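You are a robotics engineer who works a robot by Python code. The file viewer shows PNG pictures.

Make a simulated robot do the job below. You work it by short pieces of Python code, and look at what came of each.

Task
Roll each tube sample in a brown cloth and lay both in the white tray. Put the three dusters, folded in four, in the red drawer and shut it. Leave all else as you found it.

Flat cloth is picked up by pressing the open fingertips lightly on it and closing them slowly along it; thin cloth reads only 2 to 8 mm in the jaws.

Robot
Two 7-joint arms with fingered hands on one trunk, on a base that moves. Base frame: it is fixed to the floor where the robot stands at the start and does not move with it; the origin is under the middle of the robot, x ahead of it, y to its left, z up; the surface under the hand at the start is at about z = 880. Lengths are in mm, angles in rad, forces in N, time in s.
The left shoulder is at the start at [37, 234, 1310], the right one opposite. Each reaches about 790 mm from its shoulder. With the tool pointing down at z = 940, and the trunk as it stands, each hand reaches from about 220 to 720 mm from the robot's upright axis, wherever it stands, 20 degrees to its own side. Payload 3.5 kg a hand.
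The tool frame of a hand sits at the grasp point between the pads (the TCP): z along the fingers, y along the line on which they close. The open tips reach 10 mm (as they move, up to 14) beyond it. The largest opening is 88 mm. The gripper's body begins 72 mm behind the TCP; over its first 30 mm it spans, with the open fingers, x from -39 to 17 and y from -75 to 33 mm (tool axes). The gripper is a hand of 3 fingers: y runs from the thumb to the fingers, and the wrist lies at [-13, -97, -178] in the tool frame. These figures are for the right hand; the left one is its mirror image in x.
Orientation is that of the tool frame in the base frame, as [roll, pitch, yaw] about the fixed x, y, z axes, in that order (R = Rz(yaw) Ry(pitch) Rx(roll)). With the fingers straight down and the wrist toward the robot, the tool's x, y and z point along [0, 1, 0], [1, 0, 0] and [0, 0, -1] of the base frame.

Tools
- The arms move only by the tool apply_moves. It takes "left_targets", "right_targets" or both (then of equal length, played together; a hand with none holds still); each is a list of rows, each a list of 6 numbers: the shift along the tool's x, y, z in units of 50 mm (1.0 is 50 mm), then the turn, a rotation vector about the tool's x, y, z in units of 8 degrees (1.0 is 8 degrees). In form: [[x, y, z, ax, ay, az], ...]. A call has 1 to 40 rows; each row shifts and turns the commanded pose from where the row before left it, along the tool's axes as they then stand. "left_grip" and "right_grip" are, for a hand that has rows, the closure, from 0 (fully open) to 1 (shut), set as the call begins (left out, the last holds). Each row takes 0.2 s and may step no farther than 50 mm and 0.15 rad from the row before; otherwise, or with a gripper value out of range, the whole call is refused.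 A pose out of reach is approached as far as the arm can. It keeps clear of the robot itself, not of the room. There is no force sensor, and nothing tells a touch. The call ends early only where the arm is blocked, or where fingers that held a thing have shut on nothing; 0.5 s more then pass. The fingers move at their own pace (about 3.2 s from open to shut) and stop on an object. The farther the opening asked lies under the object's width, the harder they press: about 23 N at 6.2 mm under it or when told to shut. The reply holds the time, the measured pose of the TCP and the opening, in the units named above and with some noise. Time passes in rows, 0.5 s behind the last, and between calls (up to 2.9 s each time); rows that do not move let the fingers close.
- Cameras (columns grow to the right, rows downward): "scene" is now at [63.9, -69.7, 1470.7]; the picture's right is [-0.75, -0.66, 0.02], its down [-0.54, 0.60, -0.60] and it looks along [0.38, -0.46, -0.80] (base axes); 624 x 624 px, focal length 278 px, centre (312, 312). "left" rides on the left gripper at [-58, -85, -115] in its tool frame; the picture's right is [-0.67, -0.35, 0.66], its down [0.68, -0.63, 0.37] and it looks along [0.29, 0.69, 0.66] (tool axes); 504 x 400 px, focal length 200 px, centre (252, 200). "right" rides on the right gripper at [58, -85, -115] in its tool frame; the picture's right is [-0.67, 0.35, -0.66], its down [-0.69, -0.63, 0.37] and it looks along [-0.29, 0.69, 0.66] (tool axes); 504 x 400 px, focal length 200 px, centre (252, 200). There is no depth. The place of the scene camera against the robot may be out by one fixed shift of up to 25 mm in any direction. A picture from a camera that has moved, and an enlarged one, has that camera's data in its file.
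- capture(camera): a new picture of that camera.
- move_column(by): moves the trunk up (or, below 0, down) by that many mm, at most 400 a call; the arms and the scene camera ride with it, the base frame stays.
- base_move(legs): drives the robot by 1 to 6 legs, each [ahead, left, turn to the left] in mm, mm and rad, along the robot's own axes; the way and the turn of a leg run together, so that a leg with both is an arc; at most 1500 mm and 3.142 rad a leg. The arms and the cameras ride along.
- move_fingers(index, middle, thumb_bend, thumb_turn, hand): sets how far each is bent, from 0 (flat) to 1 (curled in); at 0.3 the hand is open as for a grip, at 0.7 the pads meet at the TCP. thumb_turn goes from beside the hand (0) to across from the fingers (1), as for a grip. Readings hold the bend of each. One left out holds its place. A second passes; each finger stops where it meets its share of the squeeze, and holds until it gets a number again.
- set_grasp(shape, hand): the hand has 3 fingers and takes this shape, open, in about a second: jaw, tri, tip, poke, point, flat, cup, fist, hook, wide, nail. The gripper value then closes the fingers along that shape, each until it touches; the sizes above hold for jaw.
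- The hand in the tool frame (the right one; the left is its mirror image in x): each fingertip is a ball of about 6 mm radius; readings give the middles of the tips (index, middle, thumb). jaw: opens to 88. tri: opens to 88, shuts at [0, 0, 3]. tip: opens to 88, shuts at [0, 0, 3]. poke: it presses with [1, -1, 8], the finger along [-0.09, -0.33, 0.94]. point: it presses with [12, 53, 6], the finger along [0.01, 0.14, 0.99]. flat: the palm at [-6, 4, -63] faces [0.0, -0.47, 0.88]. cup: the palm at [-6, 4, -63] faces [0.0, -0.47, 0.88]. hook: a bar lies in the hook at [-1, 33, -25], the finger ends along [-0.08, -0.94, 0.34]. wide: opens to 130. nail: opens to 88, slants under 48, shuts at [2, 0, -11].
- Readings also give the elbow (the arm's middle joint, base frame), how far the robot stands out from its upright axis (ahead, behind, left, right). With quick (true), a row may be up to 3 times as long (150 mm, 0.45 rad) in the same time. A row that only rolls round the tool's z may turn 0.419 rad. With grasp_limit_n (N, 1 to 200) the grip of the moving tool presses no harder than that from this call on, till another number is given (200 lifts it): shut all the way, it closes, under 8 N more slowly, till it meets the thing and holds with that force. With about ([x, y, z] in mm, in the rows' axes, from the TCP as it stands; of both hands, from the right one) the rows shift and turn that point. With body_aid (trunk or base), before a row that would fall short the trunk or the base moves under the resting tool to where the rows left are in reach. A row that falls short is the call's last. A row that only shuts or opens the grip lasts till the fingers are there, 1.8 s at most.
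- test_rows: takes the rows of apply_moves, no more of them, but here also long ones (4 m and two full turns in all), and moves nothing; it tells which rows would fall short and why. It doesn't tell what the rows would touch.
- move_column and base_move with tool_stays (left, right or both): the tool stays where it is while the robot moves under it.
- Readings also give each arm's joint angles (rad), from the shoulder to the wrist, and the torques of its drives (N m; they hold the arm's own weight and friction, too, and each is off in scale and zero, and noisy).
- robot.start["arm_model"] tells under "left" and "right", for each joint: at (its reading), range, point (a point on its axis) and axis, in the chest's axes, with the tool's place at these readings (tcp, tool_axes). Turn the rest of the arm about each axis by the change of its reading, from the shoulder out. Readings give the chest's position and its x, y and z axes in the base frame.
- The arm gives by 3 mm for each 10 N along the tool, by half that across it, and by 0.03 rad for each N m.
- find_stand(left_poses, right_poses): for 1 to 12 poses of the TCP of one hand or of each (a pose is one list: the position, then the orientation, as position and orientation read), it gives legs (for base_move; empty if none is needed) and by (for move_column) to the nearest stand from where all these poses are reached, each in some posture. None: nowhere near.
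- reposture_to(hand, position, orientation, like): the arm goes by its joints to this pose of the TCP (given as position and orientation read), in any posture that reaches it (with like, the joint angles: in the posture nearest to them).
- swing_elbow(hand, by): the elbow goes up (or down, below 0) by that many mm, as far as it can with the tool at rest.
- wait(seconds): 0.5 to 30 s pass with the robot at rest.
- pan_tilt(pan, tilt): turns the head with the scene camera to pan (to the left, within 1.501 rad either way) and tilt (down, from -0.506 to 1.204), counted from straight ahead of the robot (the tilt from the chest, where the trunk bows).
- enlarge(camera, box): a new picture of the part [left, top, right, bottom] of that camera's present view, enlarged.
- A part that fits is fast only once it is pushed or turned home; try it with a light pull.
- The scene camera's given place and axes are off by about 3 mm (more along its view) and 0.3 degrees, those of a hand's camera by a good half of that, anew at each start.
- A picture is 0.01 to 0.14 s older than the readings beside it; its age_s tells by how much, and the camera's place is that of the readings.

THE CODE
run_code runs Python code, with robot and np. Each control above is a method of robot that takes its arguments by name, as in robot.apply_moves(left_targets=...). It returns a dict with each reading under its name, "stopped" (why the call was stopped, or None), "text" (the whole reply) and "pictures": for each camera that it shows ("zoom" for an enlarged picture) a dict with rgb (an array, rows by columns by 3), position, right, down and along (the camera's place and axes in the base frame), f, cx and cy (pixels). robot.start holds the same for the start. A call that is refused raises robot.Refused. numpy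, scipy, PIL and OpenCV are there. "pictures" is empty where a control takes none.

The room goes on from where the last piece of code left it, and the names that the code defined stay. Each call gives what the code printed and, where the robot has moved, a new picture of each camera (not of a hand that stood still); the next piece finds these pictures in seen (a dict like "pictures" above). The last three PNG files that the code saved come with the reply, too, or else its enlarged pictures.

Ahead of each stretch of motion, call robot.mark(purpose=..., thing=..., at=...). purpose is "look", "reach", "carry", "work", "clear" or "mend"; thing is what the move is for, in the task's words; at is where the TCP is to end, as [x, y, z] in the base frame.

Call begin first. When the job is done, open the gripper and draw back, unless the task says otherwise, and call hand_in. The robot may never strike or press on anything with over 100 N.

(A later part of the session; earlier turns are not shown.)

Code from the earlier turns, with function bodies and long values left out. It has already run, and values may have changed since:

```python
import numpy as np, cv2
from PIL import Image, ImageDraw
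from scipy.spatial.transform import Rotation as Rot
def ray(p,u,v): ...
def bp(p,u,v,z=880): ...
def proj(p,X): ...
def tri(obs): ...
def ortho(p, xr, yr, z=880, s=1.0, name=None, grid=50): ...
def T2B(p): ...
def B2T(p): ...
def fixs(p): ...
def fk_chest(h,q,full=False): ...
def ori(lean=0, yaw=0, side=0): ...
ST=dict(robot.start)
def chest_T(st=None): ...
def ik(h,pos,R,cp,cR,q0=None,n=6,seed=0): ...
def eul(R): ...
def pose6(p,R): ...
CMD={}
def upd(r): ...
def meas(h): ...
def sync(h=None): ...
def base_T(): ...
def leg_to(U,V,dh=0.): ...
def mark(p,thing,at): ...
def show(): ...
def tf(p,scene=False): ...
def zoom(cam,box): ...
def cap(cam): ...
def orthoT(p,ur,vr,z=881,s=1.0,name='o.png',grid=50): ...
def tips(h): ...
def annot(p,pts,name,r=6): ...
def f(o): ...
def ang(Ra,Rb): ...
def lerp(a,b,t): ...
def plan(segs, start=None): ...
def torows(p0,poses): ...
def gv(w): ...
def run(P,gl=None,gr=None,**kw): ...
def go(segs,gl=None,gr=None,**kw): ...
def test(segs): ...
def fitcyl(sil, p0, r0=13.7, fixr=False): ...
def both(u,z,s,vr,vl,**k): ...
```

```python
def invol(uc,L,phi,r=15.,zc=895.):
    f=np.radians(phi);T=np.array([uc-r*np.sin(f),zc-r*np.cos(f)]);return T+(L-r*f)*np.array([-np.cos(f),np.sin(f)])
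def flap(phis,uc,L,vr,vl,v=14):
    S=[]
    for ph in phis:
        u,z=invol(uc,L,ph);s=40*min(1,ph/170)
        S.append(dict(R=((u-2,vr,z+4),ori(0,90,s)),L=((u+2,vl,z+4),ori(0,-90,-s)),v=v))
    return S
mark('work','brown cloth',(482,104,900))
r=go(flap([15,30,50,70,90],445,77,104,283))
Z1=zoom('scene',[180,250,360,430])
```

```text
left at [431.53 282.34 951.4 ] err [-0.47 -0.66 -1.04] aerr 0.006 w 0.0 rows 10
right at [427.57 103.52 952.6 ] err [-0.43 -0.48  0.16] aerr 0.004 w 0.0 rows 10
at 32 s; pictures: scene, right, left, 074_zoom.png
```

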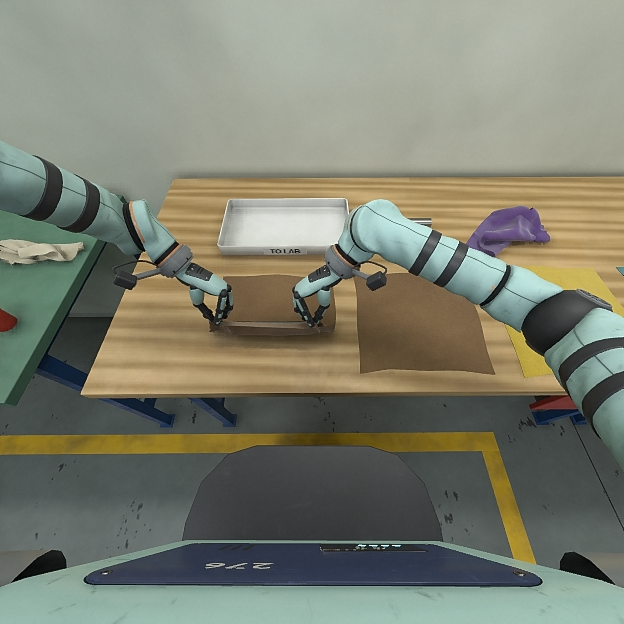

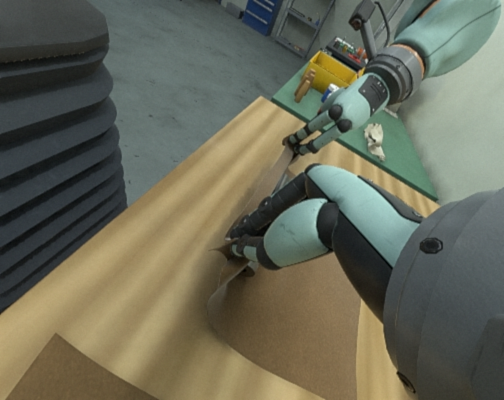

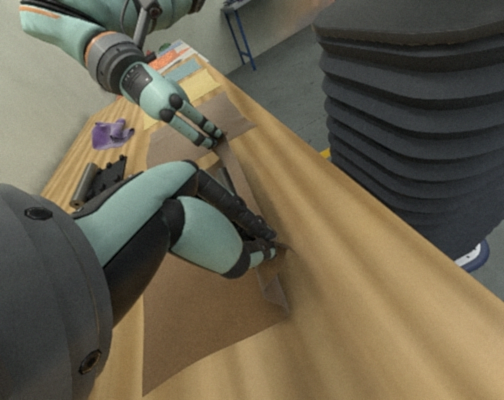

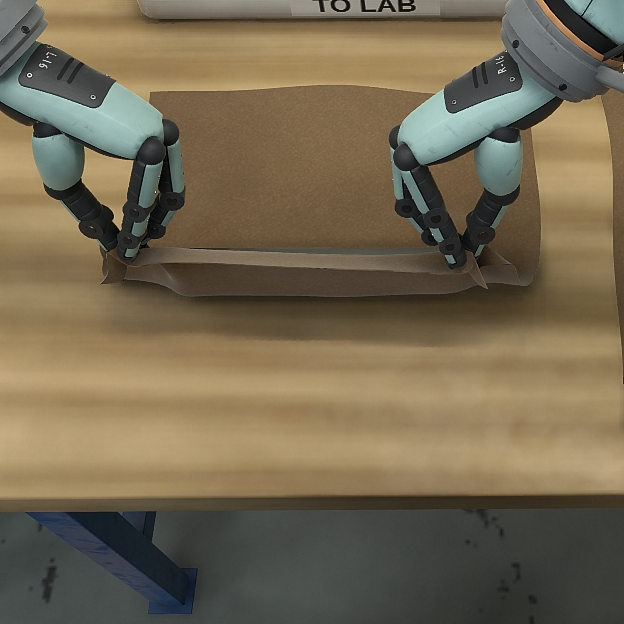

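```python
S=flap([110,130,150,170],445,80,104,283)
S+= [dict(R=((479,104,903),ori(0,90,44)),L=((483,283,903),ori(0,-90,-44)),v=10),dict(R=((477,104,896),ori(0,90,45)),L=((481,283,896),ori(0,-90,-45)),v=8)]
test(S)
r=go(S)
Z1=zoom('scene',[190,250,350,410])
```

```text
right hand would fall short: row 6 (row 6: the arm is stretched; short by 7.0 mm and 0.017 rad; the last pose is in reach with the trunk moved by -100.0 mm; with body_aid the robot looks for a place from which the rows are in reach)
left fingertips at the last pose, as now bent (base frame): [[547.0, 99.0, 898.0], [555.0, 94.0, 886.0], [554.0, 104.0, 894.0]]
right fingertips at the last pose, as now bent (base frame): [[478.0, -71.0, 898.0], [487.0, -74.0, 887.0], [479.0, -78.0, 894.0]]
left at [483.26 281.   898.9 ] err [ 2.26 -2.    2.9 ] aerr 0.007 w 0.0 rows 10
right at [479.09 104.45 904.  ] err [2.09 0.45 8.  ] aerr 0.015 w 0.0 rows 10
at 34 s; pictures: scene, right, left, 078_zoom.png
```

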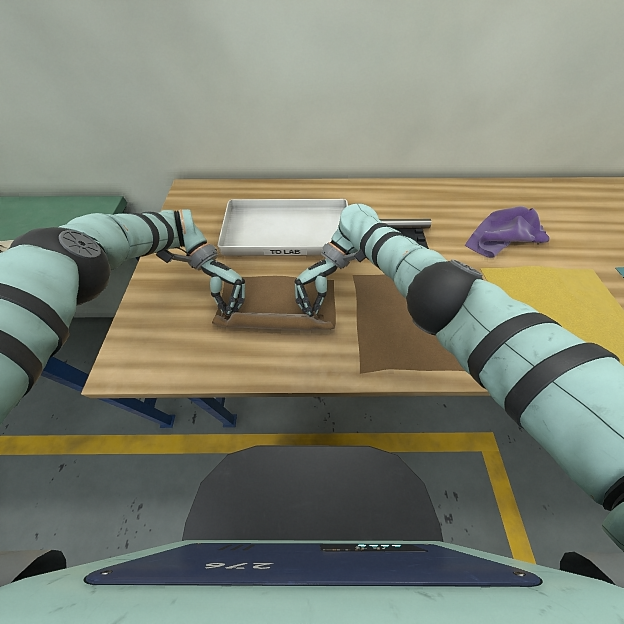

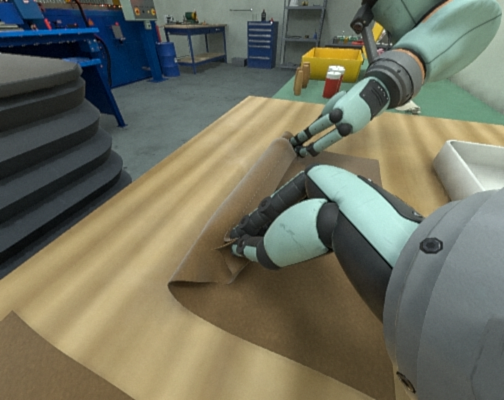

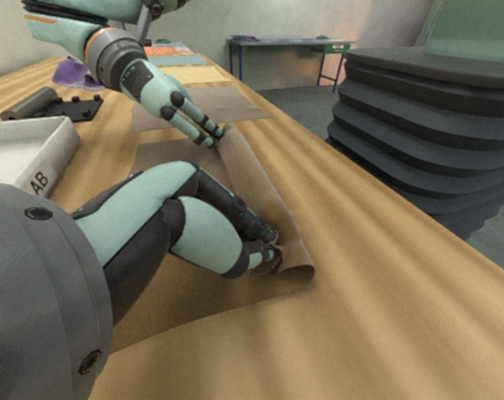

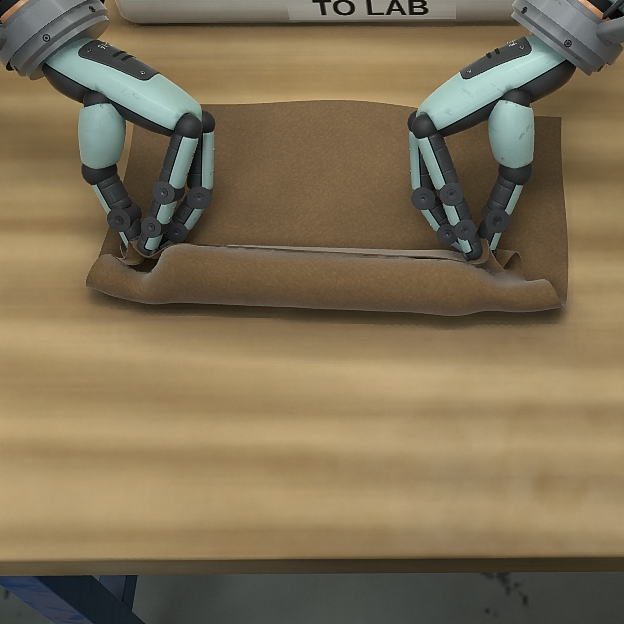

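```python
mark('clear','brown cloth',(500,80,945))
sync('right')
r=go([dict(R=CMD['right'],L=CMD['left'],n=3)],gl=gv(24),gr=gv(24))
r=go([dict(R=((494,100,915),ori(0,90,38)),L=((497,286,912),ori(0,-90,-38)),v=10),dict(R=((495,70,955),ori(0,75,20)),L=((490,310,955),ori(0,-75,-20)),v=25)])
Z1=zoom('scene',[200,255,350,405]);Zr=zoom('right',[130,130,330,330]);Zl=zoom('left',[170,130,370,330])
```

```text
left at [482.99 282.29 896.8 ] err [ 1.99 -0.71  0.8 ] aerr 0.007 w 28.1 rows 3
right at [479.89 103.47 901.8 ] err [ 0.8  -0.98 -2.2 ] aerr 0.006 w 20.0 rows 3
left at [489.68 309.21 954.6 ] err [-0.32 -0.79 -0.4 ] aerr 0.002 w 24.9 rows 7
right at [493.49  68.74 954.5 ] err [-1.51 -1.26 -0.5 ] aerr 0.01 w 21.8 rows 7
at 38 s; pictures: scene, right, left, 082_zoom.png, 083_zoom.png, 084_zoom.png
```

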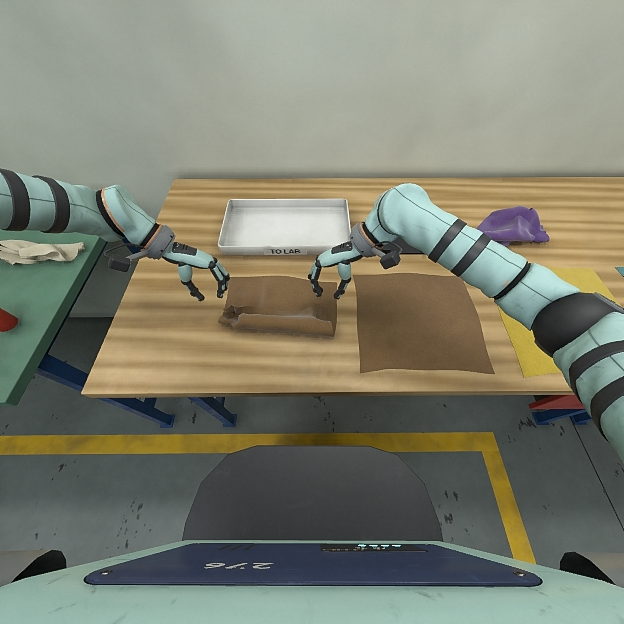

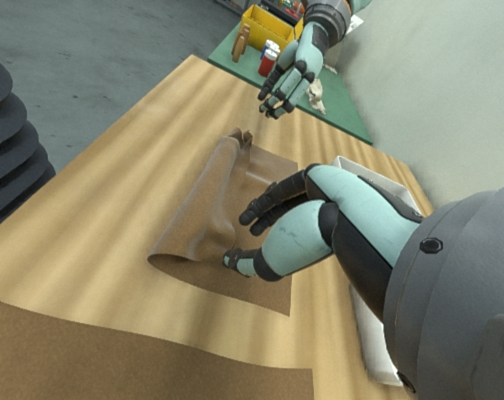

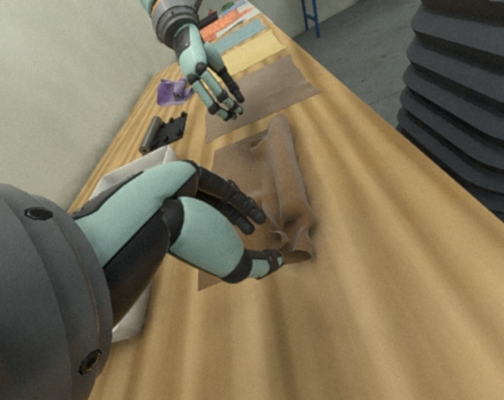

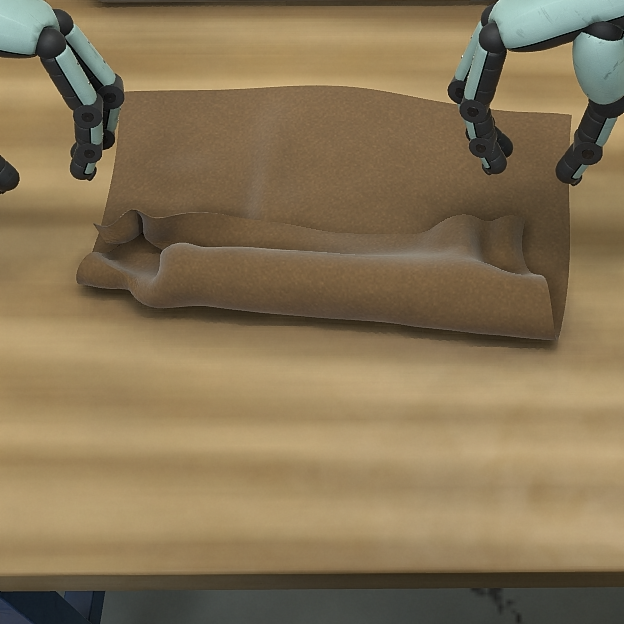

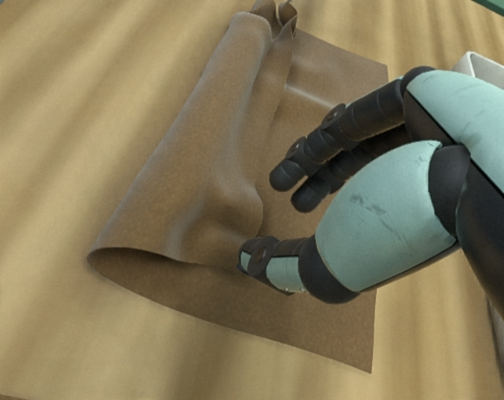

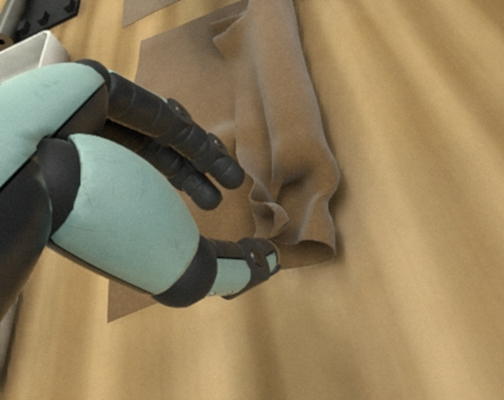

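```python
for n,q,z in [('top L',(185,262),908),('top M',(320,270),908),('top R',(460,274),908),('front sil M',(320,254),904),('back sil M',(320,315),890),('back sil R',(555,340),888),('back sil L',(155,307),890),('edge M',(350,232),884),('edge L',(200,212),888),('edge R',(465,214),890),('far L',(125,92),881),('far M',(320,86),881),('far R',(571,114),881)]:
    print(n,bp(Z1,*q,z))
print('corner R', tri([(Z1,524,218),(Zr,240,268)]))
print('edge bump R',tri([(Z1,465,214),(Zr,263,215)]))
print('far R',tri([(Z1,571,114),(Zr,371,373)]),'far L',tri([(Z1,125,92),(Zl,107,324)]))
Z2=zoom('scene',[240,285,320,365])
```

```text
top L [463.46 246.08 908.  ]
top M [458.17 176.72 908.  ]
top R [455.27 105.4  908.  ]
front sil M [470.21 177.86 904.  ]
back sil M [441.93 177.66 890.  ]
back sil R [427.61  57.12 888.  ]
back sil L [447.28 263.28 890.  ]
edge M [496.47 165.21 884.  ]
edge L [507.52 247.35 888.  ]
edge R [503.79 102.49 890.  ]
far L [598.15 303.62 881.  ]
far M [601.89 188.15 881.  ]
far R [579.59  39.8  881.  ]
corner R (array([497.62,  70.35, 894.09]), array([0.67, 0.67]))
edge bump R (array([503.49, 102.86, 891.56]), array([0.71, 0.71]))
far R (array([577.02,  40.1 , 883.94]), array([0.21, 0.21])) far L (array([600.71, 305.2 , 876.48]), array([0.92, 0.92]))
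at 38 s; pictures: 086_zoom.png
```

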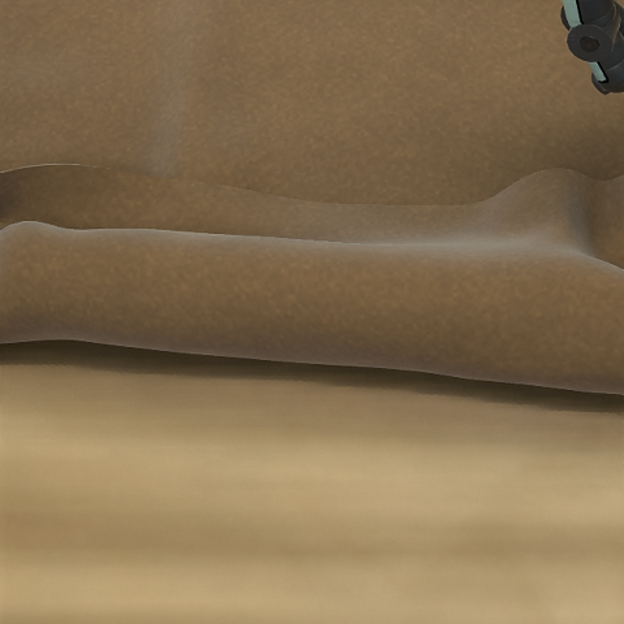

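```python
def tubegrip(c,lam,yaw=-3.3,half=52,side=25,dz=3,**k):
    Rz=Rot.from_euler('z',yaw,degrees=True).as_matrix();d={}
    for key,sg in(('R',-1),('L',1)):
        R=ori(lam,yaw,-sg*side);d[key]=(np.array(c,float)+Rz@np.array([0,sg*half,0])-dz*R[:,2],R)
    return dict(d,**k)
S=[tubegrip((452,179,940),10),tubegrip((458.5,179,897),10),tubegrip((462,179,930),-5),tubegrip((474,178,930),-55),tubegrip((476,178,910),-55),tubegrip((474,178,901),-28),tubegrip((495,178,940),-20)]
test(S);
cp,cR=chest_T()
for s in S:
    print([ (round(ik(h,*s[k],cp,cR,q0=ST[h+'_joint angles'],n=1)[0],1),ik(h,*s[k],cp,cR,q0=ST[h+'_joint angles'],n=1)[1]) for h,k in(('left','L'),('right','R'))])
```

```text
every row is in reach
left fingertips at the last pose, as now bent (base frame): [[561.0, 26.0, 934.0], [565.0, 39.0, 929.0], [531.0, 45.0, 946.0]]
right fingertips at the last pose, as now bent (base frame): [[521.0, -59.0, 934.0], [514.0, -71.0, 929.0], [488.0, -50.0, 945.0]]
[(np.float64(0.0), array([ 1.27,  1.17, -1.81,  2.26,  0.21, -0.96,  2.53])), (np.float64(0.0), array([ 0.27,  0.11, -0.68,  2.07,  0.32, -1.56,  1.44]))]
[(np.float64(0.0), array([ 1.11,  1.1 , -1.72,  2.14,  0.12, -0.91,  2.48])), (np.float64(0.0), array([ 0.22,  0.11, -0.69,  1.96,  0.22, -1.37,  1.37]))]
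[(np.float64(0.0), array([ 1.62,  1.06, -2.11,  2.11,  0.45, -0.64,  2.52])), (np.float64(0.0), array([ 0.66,  0.39, -0.86,  1.97,  0.83, -1.68,  1.92]))]
[(np.float64(17.6), array([ 1.81,  0.56, -2.56,  1.27, -0.22,  1.04,  2.99])), (np.float64(0.0), array([ 1.26,  0.49, -1.3 ,  1.26,  2.16, -1.45,  1.69]))]
[(np.float64(15.6), array([ 1.77,  0.53, -2.56,  1.23, -0.21,  1.03,  2.99])), (np.float64(0.0), array([ 1.21,  0.46, -1.28,  1.21,  2.12, -1.45,  1.65]))]
[(np.float64(0.5), array([ 1.9 ,  0.67, -2.56,  1.74,  0.13,  0.1 ,  2.99])), (np.float64(0.0), array([ 0.95,  0.5 , -1.06,  1.65,  1.36, -1.46,  1.91]))]
[(np.float64(0.0), array([ 1.99,  0.75, -2.54,  1.82,  0.57, -0.02,  2.56])), (np.float64(0.0), array([ 0.89,  0.45, -0.88,  1.72,  1.26, -1.63,  1.91]))]
at 38 s; pictures: scene
```

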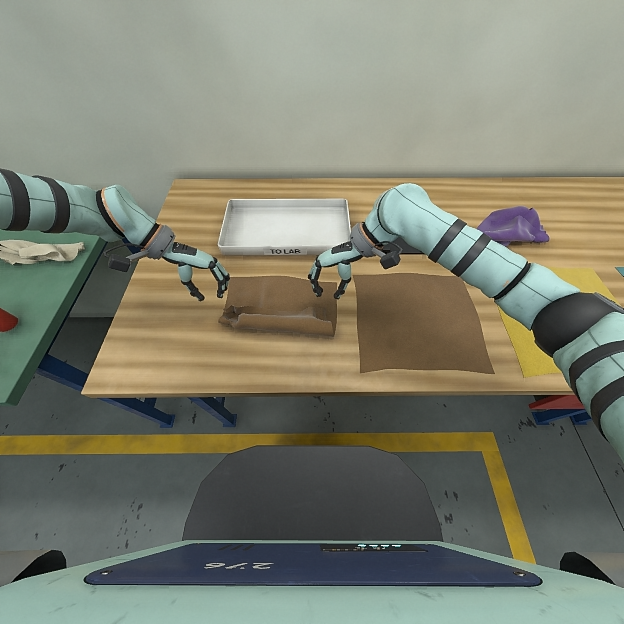

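```python
mark('reach','tube sample in brown cloth',(456,127,900))
a=tubegrip((453,179,932),10)
r=go([dict(R=((470,95,955),ori(5,30,15)),L=((470,275,955),ori(5,-35,-15))),a],gl=gv(54),gr=gv(54))
show();print(tips('left'),tips('right'))
Z1=zoom('scene',[190,255,360,425])
```

```text
left at [455.67 231.93 934.1 ] err [ 0.08 -0.28 -0.58] aerr 0.009 w 53.1 rows 12
right at [448.19 125.03 934.  ] err [-1.28 -0.82 -0.68] aerr 0.007 w 54.5 rows 12
base [ 36.04 105.21  -0.01] chest [  27.37  104.38 1238.5 ] bow 3.2 t 41.0 out [470.0, 250.0, 530.0, 370.0]
left [455.67 231.93 934.1 ] z [ 0.13 -0.43 -0.89] y [ 0.98 -0.06  0.17] w 53.1 q [ 1.34  1.15 -1.91  2.24  0.16 -0.96  2.62] elb [ 300.29  553.42 1244.  ]
right [448.19 125.03 934.  ] z [ 0.19  0.41 -0.89] y [ 0.98 -0.06  0.18] w 54.5 q [ 0.45  0.32 -0.87  2.07  0.38 -1.59  1.77] elb [ 203.68 -198.69  974.  ]
[[487.04 223.65 938.02]
 [489.37 237.19 932.94]
 [421.99 232.   926.65]] [[480.95 129.71 937.94]
 [481.6  116.66 932.1 ]
 [414.69 128.55 925.04]]
at 41 s; pictures: scene, right, left, 090_zoom.png
```

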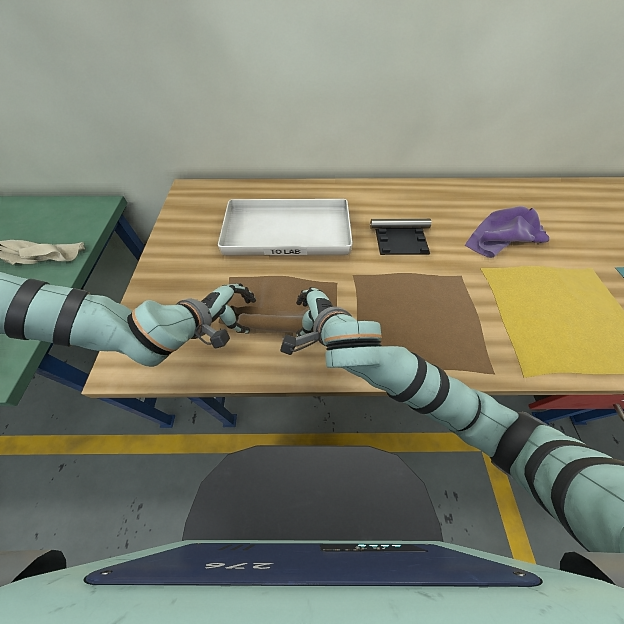

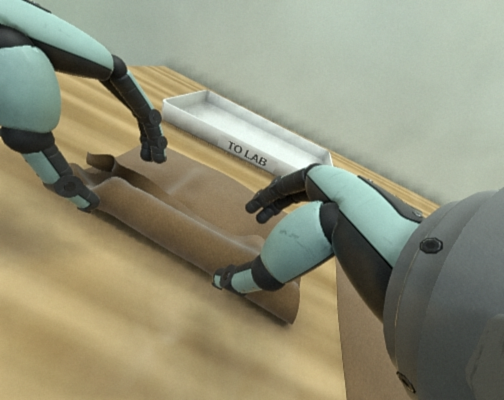

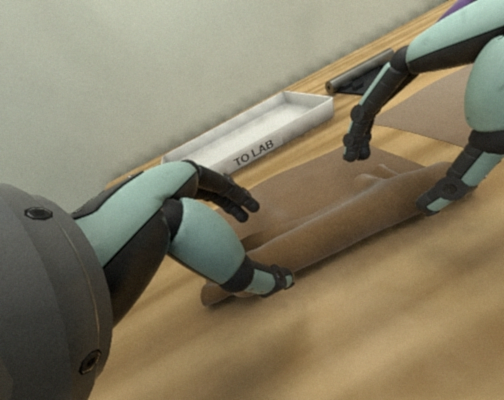

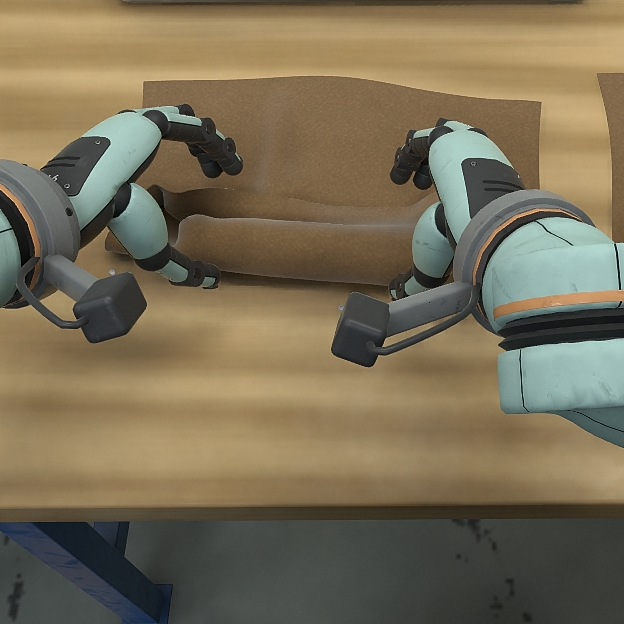

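```python
r=go([tubegrip((458,179,896),10,v=14)])
r=go([tubegrip((458,179,896),10,n=7)],gl=1.0,gr=1.0,grasp_limit_n=18)
print(tips('left'),tips('right'))
Z1=zoom('scene',[200,265,350,415])
```

```text
left at [460.27 232.5  897.7 ] err [-0.33  0.29 -0.98] aerr 0.009 w 53.1 rows 3
right at [453.38 124.86 897.8 ] err [-1.08 -0.99 -0.88] aerr 0.007 w 54.5 rows 3
left at [460.01 231.76 898.5 ] err [-0.58 -0.45 -0.18] aerr 0.009 w 15.1 rows 7
right at [453.4  124.55 896.9 ] err [-1.07 -1.3  -1.78] aerr 0.007 w 15.4 rows 7
[[475.09 226.6  898.27]
 [474.19 237.69 894.15]
 [437.56 232.75 891.65]] [[466.36 130.42 897.59]
 [465.49 116.8  891.51]
 [432.4  127.42 890.14]]
at 45 s; pictures: scene, right, left, 094_zoom.png
```

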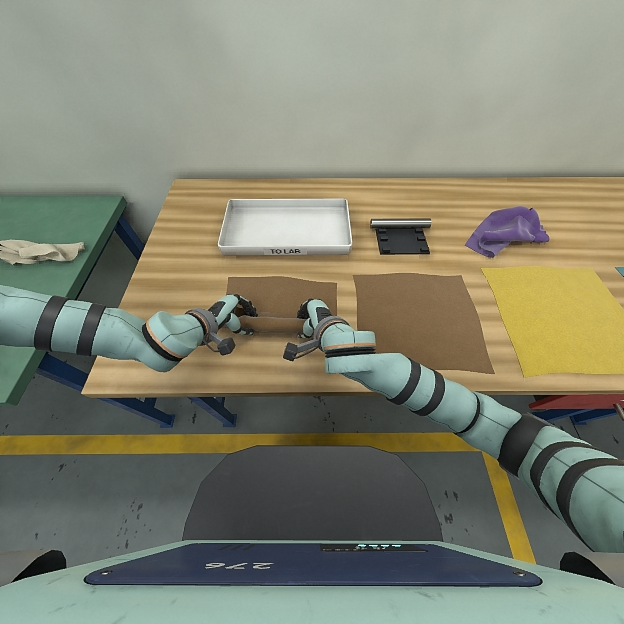

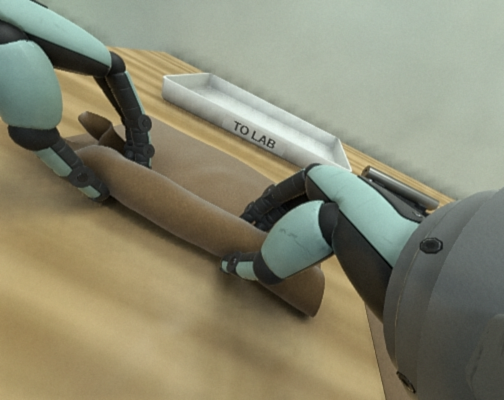

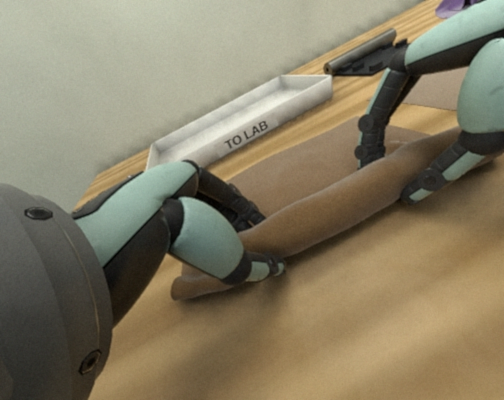

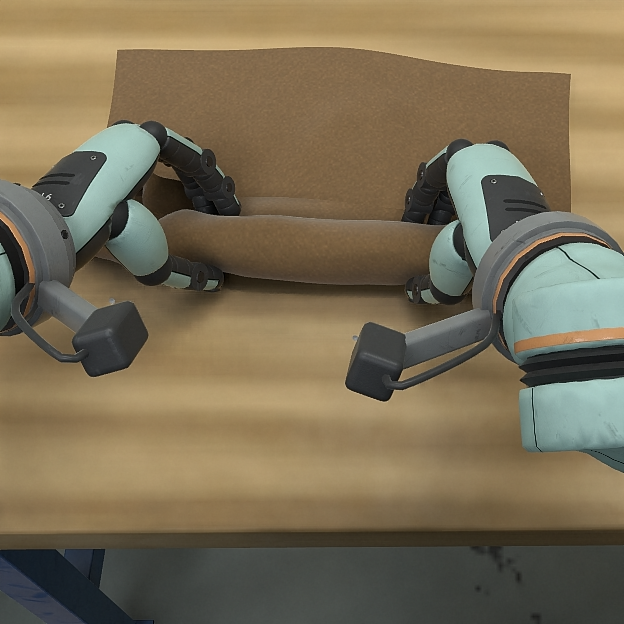

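```python
mark('work','tube sample in brown cloth',(472,127,903))
r=go([tubegrip((459,179,912),6,v=8),tubegrip((463,179,928),-8,v=8,w=0.08),tubegrip((470,178.5,930),-35,v=8,w=0.08)])
show()
Z1=zoom('scene',[200,255,350,405])
```

```text
STOPPED: stopped in row 13 (right hand): the held thing left the tool; the commanded pose is now the measured one
clock: 49.3
left_position: [526.2, 47.7, 931.7]
left_orientation: [-2.478, 0.36, 1.415]
left_grip_width: 0.0
left_shape: jaw
left_bend: [0.7, 0.7, 0.69, 1.0]
left_fingertips: [[-5.3, 3.7, 3.5], [9.4, 5.6, 4.2], [0.2, -7.5, 2.7]]
left_joint angles: [1.204, 1.012, -1.396, 1.738, 1.876, -1.101, 1.424]
left_joint torques: [12.0, 4.78, 5.16, 0.97, -0.07, 0.2, 0.03]
left_elbow: [485.0, 384.0, 1207.0]
right_position: [481.1, -49.3, 931.4]
right_orientation: [-2.486, -0.347, 0.893]
right_grip_width: 0.0
right_shape: jaw
right_bend: [0.69, 0.71, 0.68, 1.0]
right_fingertips: [[4.3, 5.3, 3.9], [-8.7, 4.3
left at [475.1  231.17 931.7 ] err [0. 0. 0.] aerr 0.0 w 0.0 rows 13
right at [467.32 124.48 931.4 ] err [0. 0. 0.] aerr 0.0 w 0.0 rows 13
base [ 36.04 105.21  -0.01] chest [  28.56  104.62 1237.9 ] bow 3.3 t 49.3 out [500.0, 250.0, 500.0, 330.0]
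left [475.1  231.17 931.7 ] z [-0.55 -0.4  -0.74] y [ 0.82 -0.05 -0.58] w 0.0 q [ 1.2   1.01 -1.4   1.74  1.88 -1.1   1.42] elb [ 317.34  531.01 1207.  ]
right [467.32 124.48 931.4 ] z [-0.5   0.45 -0.75] y [ 0.82 -0.05 -0.57] w 0.0 q [ 0.74  0.23 -0.59  1.62  1.45 -2.04  1.92] elb [ 284.77 -161.53 1023.  ]
at 49 s; pictures: scene, right, left, 097_zoom.png
```

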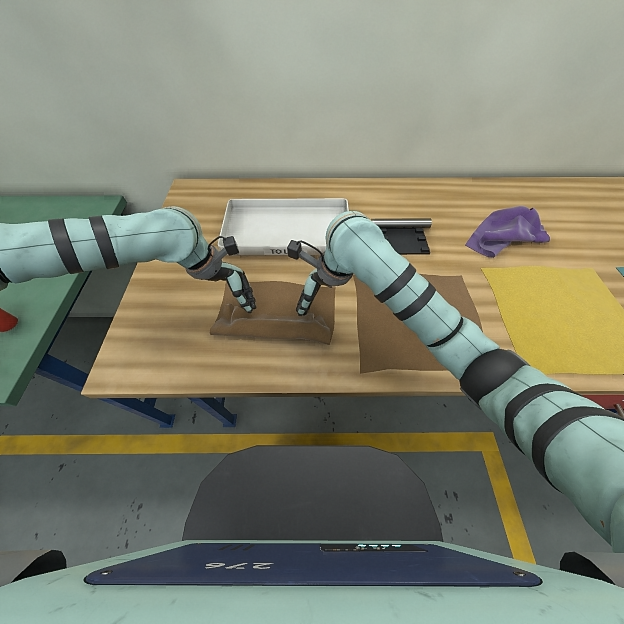

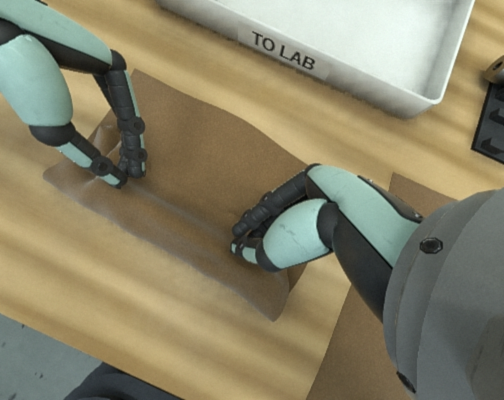

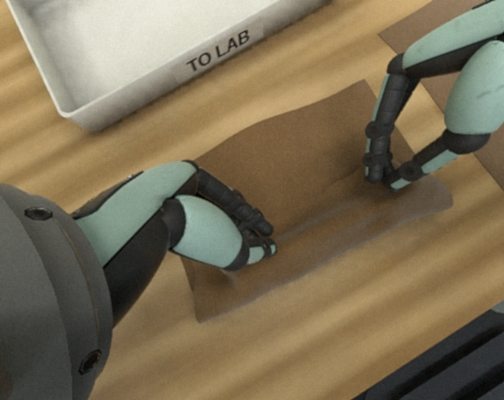

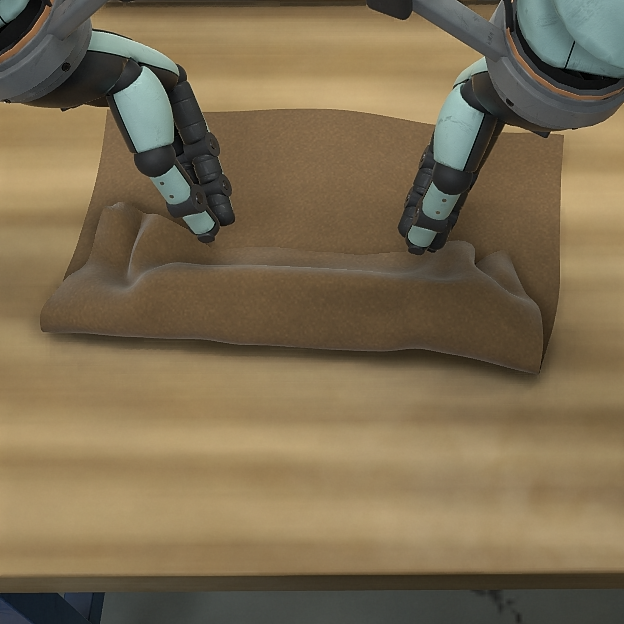

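```python
Zr=zoom('right',[30,100,330,338]);Zl=zoom('left',[170,100,470,338])
orthoT(Z1,(380,620),(10,350),900,2.5,'o.png',20);
print(ST['left_joint torques'],ST['right_joint torques'])
Image.fromarray(np.vstack([Zr['rgb'],Zl['rgb']])).resize((756,1200),Image.BICUBIC).save('a1.png')
```

```text
[12.0, 4.78, 5.16, 0.97, -0.07, 0.2, 0.03] [10.94, 0.4, 3.33, 4.12, -0.02, 0.23, 0.01]
at 49 s; pictures: o.png, a1.png
```

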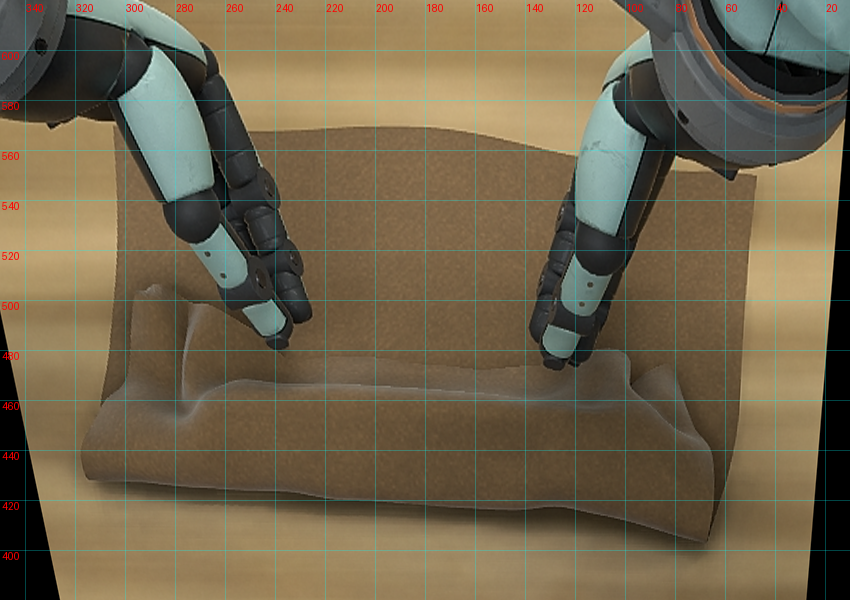

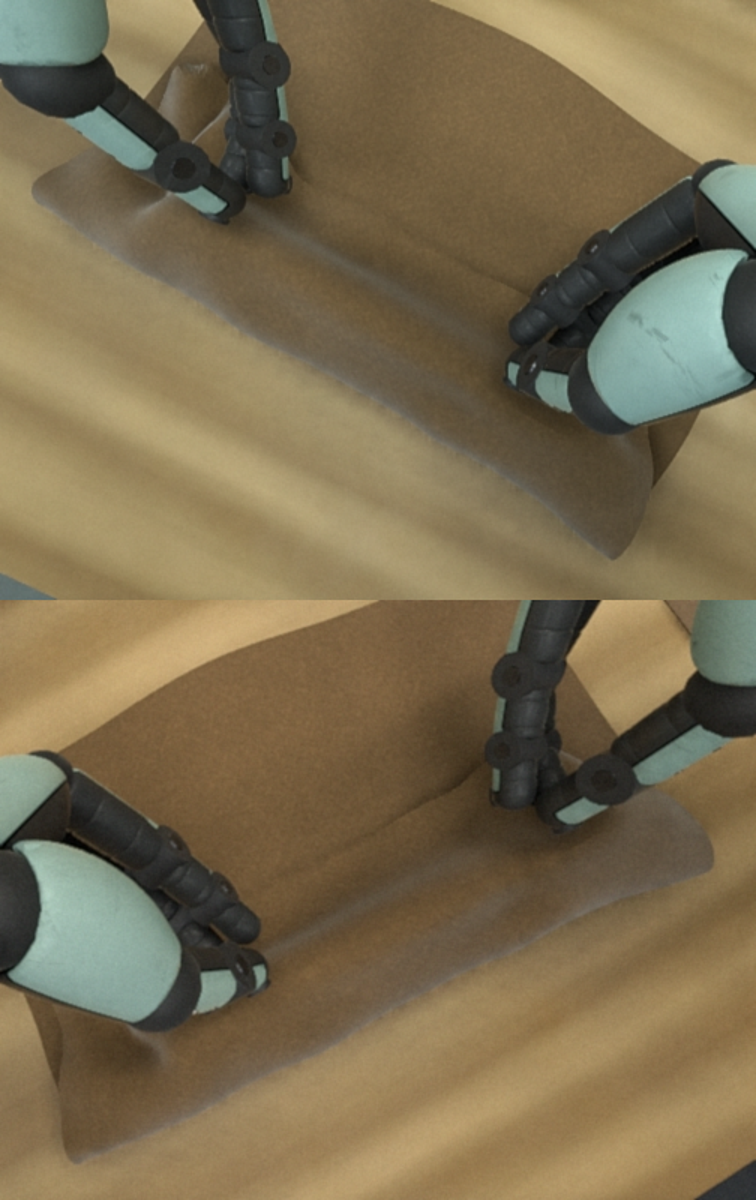

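```python
mark('mend','tube sample in brown cloth',(446,132,892))
def tg(c,lam,**k): return tubegrip(c,lam,yaw=-3.0,half=56,side=15,dz=-3,**k)
r=go([tg((446,188,936),-5),tg((443,188,925),3,n=4)],gl=gv(54),gr=gv(54))
r=go([tg((443,188,898),4,v=10)])
print(tips('left'),tips('right'))
r=go([tg((447,188,897),4,n=4),tg((448,188,894.5),4,n=1),tg((448,188,894.5),4,n=4)],gl=1.0,gr=1.0,grasp_limit_n=16)
print(tips('left'),tips('right'));print(ST['left_joint torques'],ST['right_joint torques'],ST['left_bend'],ST['right_bend'])
Z1=zoom('scene',[200,265,350,415]);Zr=zoom('right',[60,100,340,322]);Zl=zoom('left',[160,100,440,322])
```

```text
left at [445.52 243.48 922.6 ] err [-0.53  0.34  0.49] aerr 0.002 w 55.4 rows 9
right at [439.37 133.34 922.6 ] err [-0.9   0.5   0.49] aerr 0.005 w 53.4 rows 9
left at [445.06 242.99 894.8 ] err [-1.03 -0.15 -0.31] aerr 0.004 w 55.4 rows 3
right at [440.05 132.96 895.1 ] err [-0.27  0.12 -0.01] aerr 0.004 w 53.4 rows 3
[[477.39 235.76 894.92]
 [478.08 249.33 892.31]
 [411.16 244.41 889.64]] [[472.71 137.28 894.6 ]
 [473.21 123.52 892.17]
 [407.5  134.87 889.68]]
left at [451.46 242.74 892.3 ] err [ 0.37 -0.4   0.69] aerr 0.0 w 17.7 rows 9
right at [444.68 132.58 891.8 ] err [-0.63 -0.26  0.19] aerr 0.003 w 17.1 rows 9
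[[464.05 234.91 891.61]
 [465.25 249.66 888.49]
 [432.85 243.18 888.96]] [[459.2  137.94 890.45]
 [458.13 124.46 887.14]
 [426.11 134.22 887.18]]
[7.1, 4.67, 3.53, 3.06, -0.03, -0.09, -0.08] [8.18, -0.74, 3.67, 3.87, -0.39, -0.11, 0.08] [0.62, 0.64, 0.59, 1.0] [0.62, 0.64, 0.6, 1.0]
at 55 s; pictures: scene, right, left, 104_zoom.png, 105_zoom.png, 106_zoom.png
```

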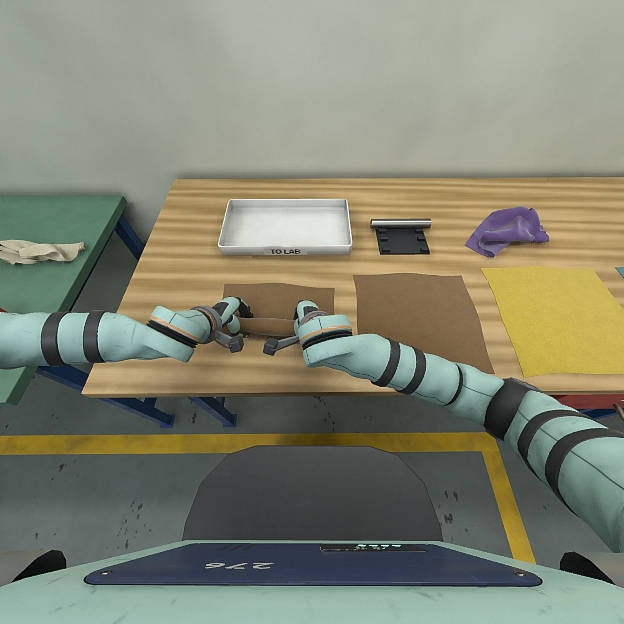

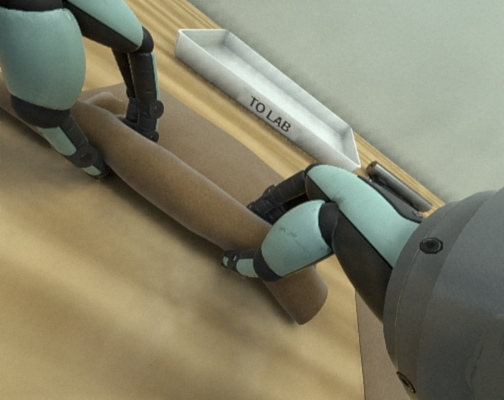

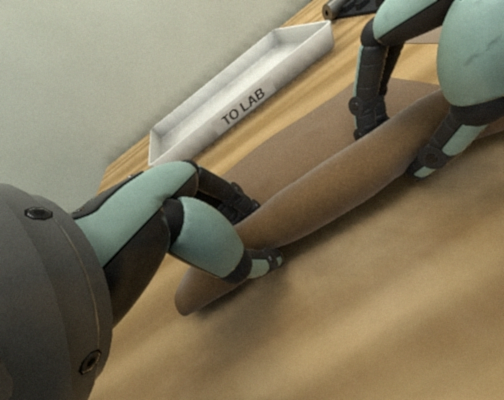

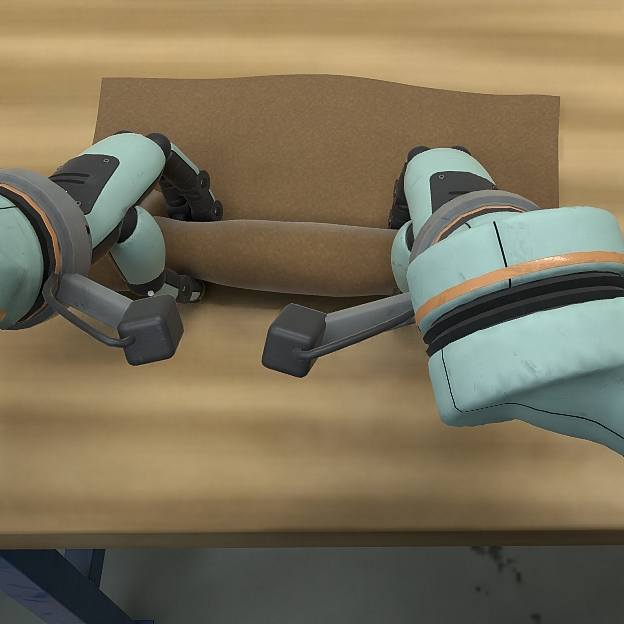

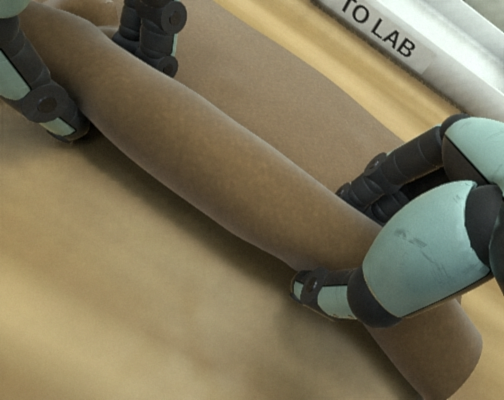

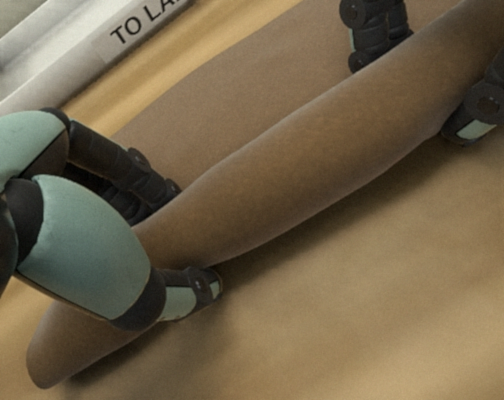

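```python
mark('work','tube sample in brown cloth',(462,132,900))
r=go([tg((449,188,912),0,v=6)])
print(ST['left_fingertips'],ST['right_fingertips']);print(ST['left_joint torques'],ST['right_joint torques'],ST['left_bend'],ST['right_bend'])
Z1=zoom('scene',[200,265,350,415]);Zr=zoom('right',[60,100,340,322]);Zl=zoom('left',[160,100,440,322])
```

```text
left at [451.58 243.   908.1 ] err [-0.31 -0.15 -1.  ] aerr 0.007 w 17.4 rows 3
right at [446.04 133.52 908.3 ] err [-0.07  0.67 -0.8 ] aerr 0.004 w 16.8 rows 3
[[-5.9, 13.7, 4.5], [8.5, 13.1, 3.5], [0.1, -16.9, 2.2]] [[5.3, 14.1, 3.8], [-8.6, 13.5, 3.5], [0.1, -17.1, 1.9]]
[10.46, 3.81, 5.28, 2.45, -0.48, 0.1, -0.03] [10.38, -1.29, 4.47, 4.9, -0.61, 0.27, 0.08] [0.62, 0.64, 0.59, 1.0] [0.62, 0.65, 0.6, 1.0]
at 56 s; pictures: scene, right, left, 109_zoom.png, 110_zoom.png, 111_zoom.png
```

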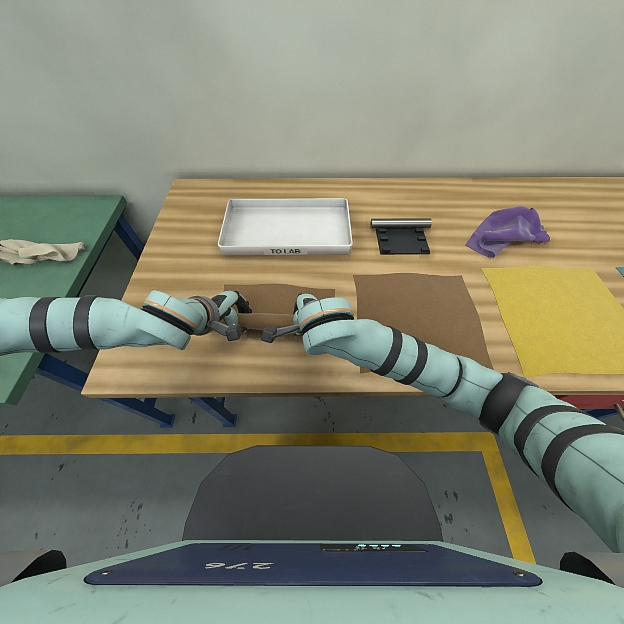

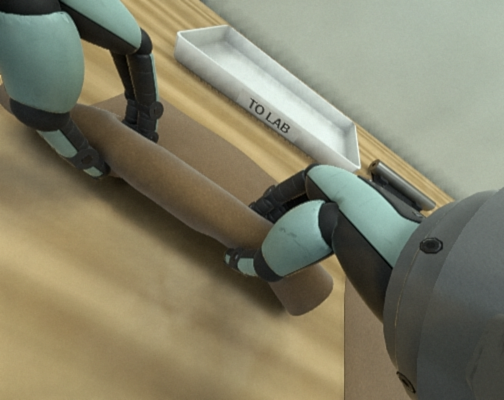

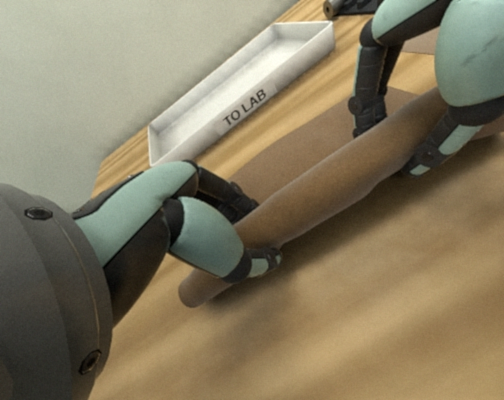

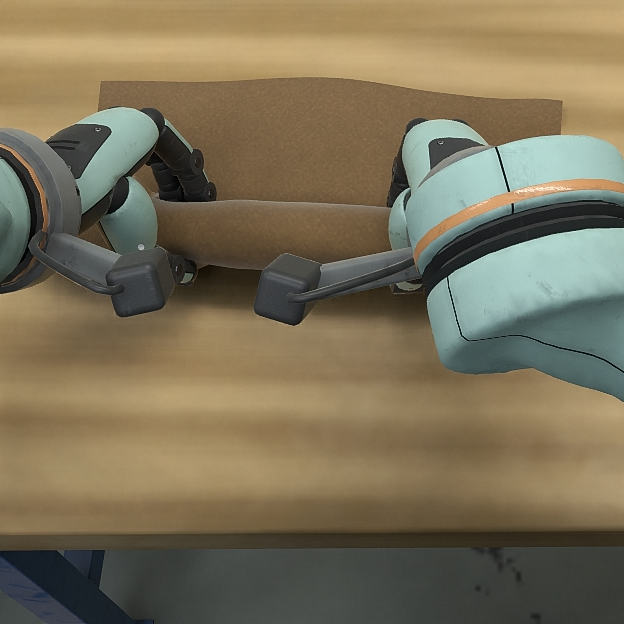

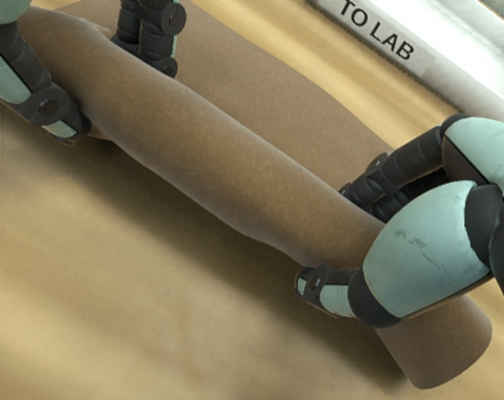

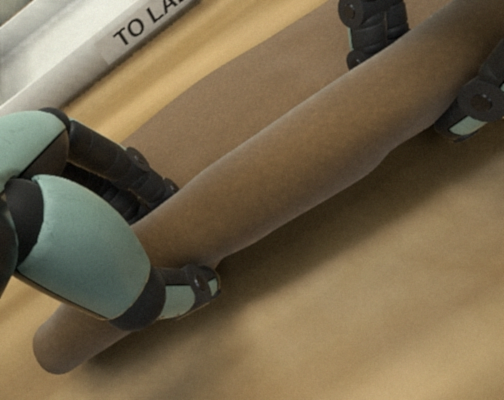

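```python
S=[tg((451,188,926),-18,v=7,w=0.07),tg((455,188,926),-48,v=7,w=0.07),tg((466,187.5,909),-48,v=6),tg((468,187.5,903),-22,w=0.08)]
test(S)
r=go(S[:1])
if min(ST['left_grip_width'],ST['right_grip_width'])>14.5:
    r=go(S[1:2])
show()
Z1=zoom('scene',[200,255,350,405]);Zr=zoom('right',[60,100,340,322]);Zl=zoom('left',[160,100,440,322])
```

```text
every row is in reach
left fingertips at the last pose, as now bent (base frame): [[533.0, 49.0, 893.0], [537.0, 63.0, 891.0], [510.0, 66.0, 905.0]]
right fingertips at the last pose, as now bent (base frame): [[493.0, -41.0, 892.0], [486.0, -52.0, 891.0], [466.0, -34.0, 905.0]]
left at [453.26 242.24 921.6 ] err [ 0.26 -0.95 -1.64] aerr 0.006 w 17.1 rows 5
right at [447.33 132.94 922.1 ] err [ 0.11  0.04 -1.14] aerr 0.005 w 16.8 rows 5
left at [456.16 243.34 923.  ] err [ 0.42  0.08 -1.06] aerr 0.006 w 15.1 rows 8
right at [449.97 133.3  923.4 ] err [ 0.01  0.34 -0.66] aerr 0.01 w 15.4 rows 8
base [ 36.04 105.21  -0.01] chest [  29.95  104.62 1237.9 ] bow 3.4 t 60.1 out [540.0, 250.0, 470.0, 320.0]
left [456.16 243.34 923.  ] z [-0.73 -0.22 -0.64] y [ 0.67 -0.04 -0.75] w 15.1 q [ 1.31  0.91 -1.51  1.59  2.16 -1.36  1.36] elb [ 340.75  500.32 1216.  ]
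right [449.97 133.3  923.4 ] z [-0.71  0.29 -0.64] y [ 0.66 -0.04 -0.75] w 15.4 q [ 0.92  0.21 -0.72  1.37  1.77 -2.17  1.98] elb [ 319.11 -142.09 1059.  ]
at 60 s; pictures: scene, right, left, 116_zoom.png, 117_zoom.png, 118_zoom.png
```

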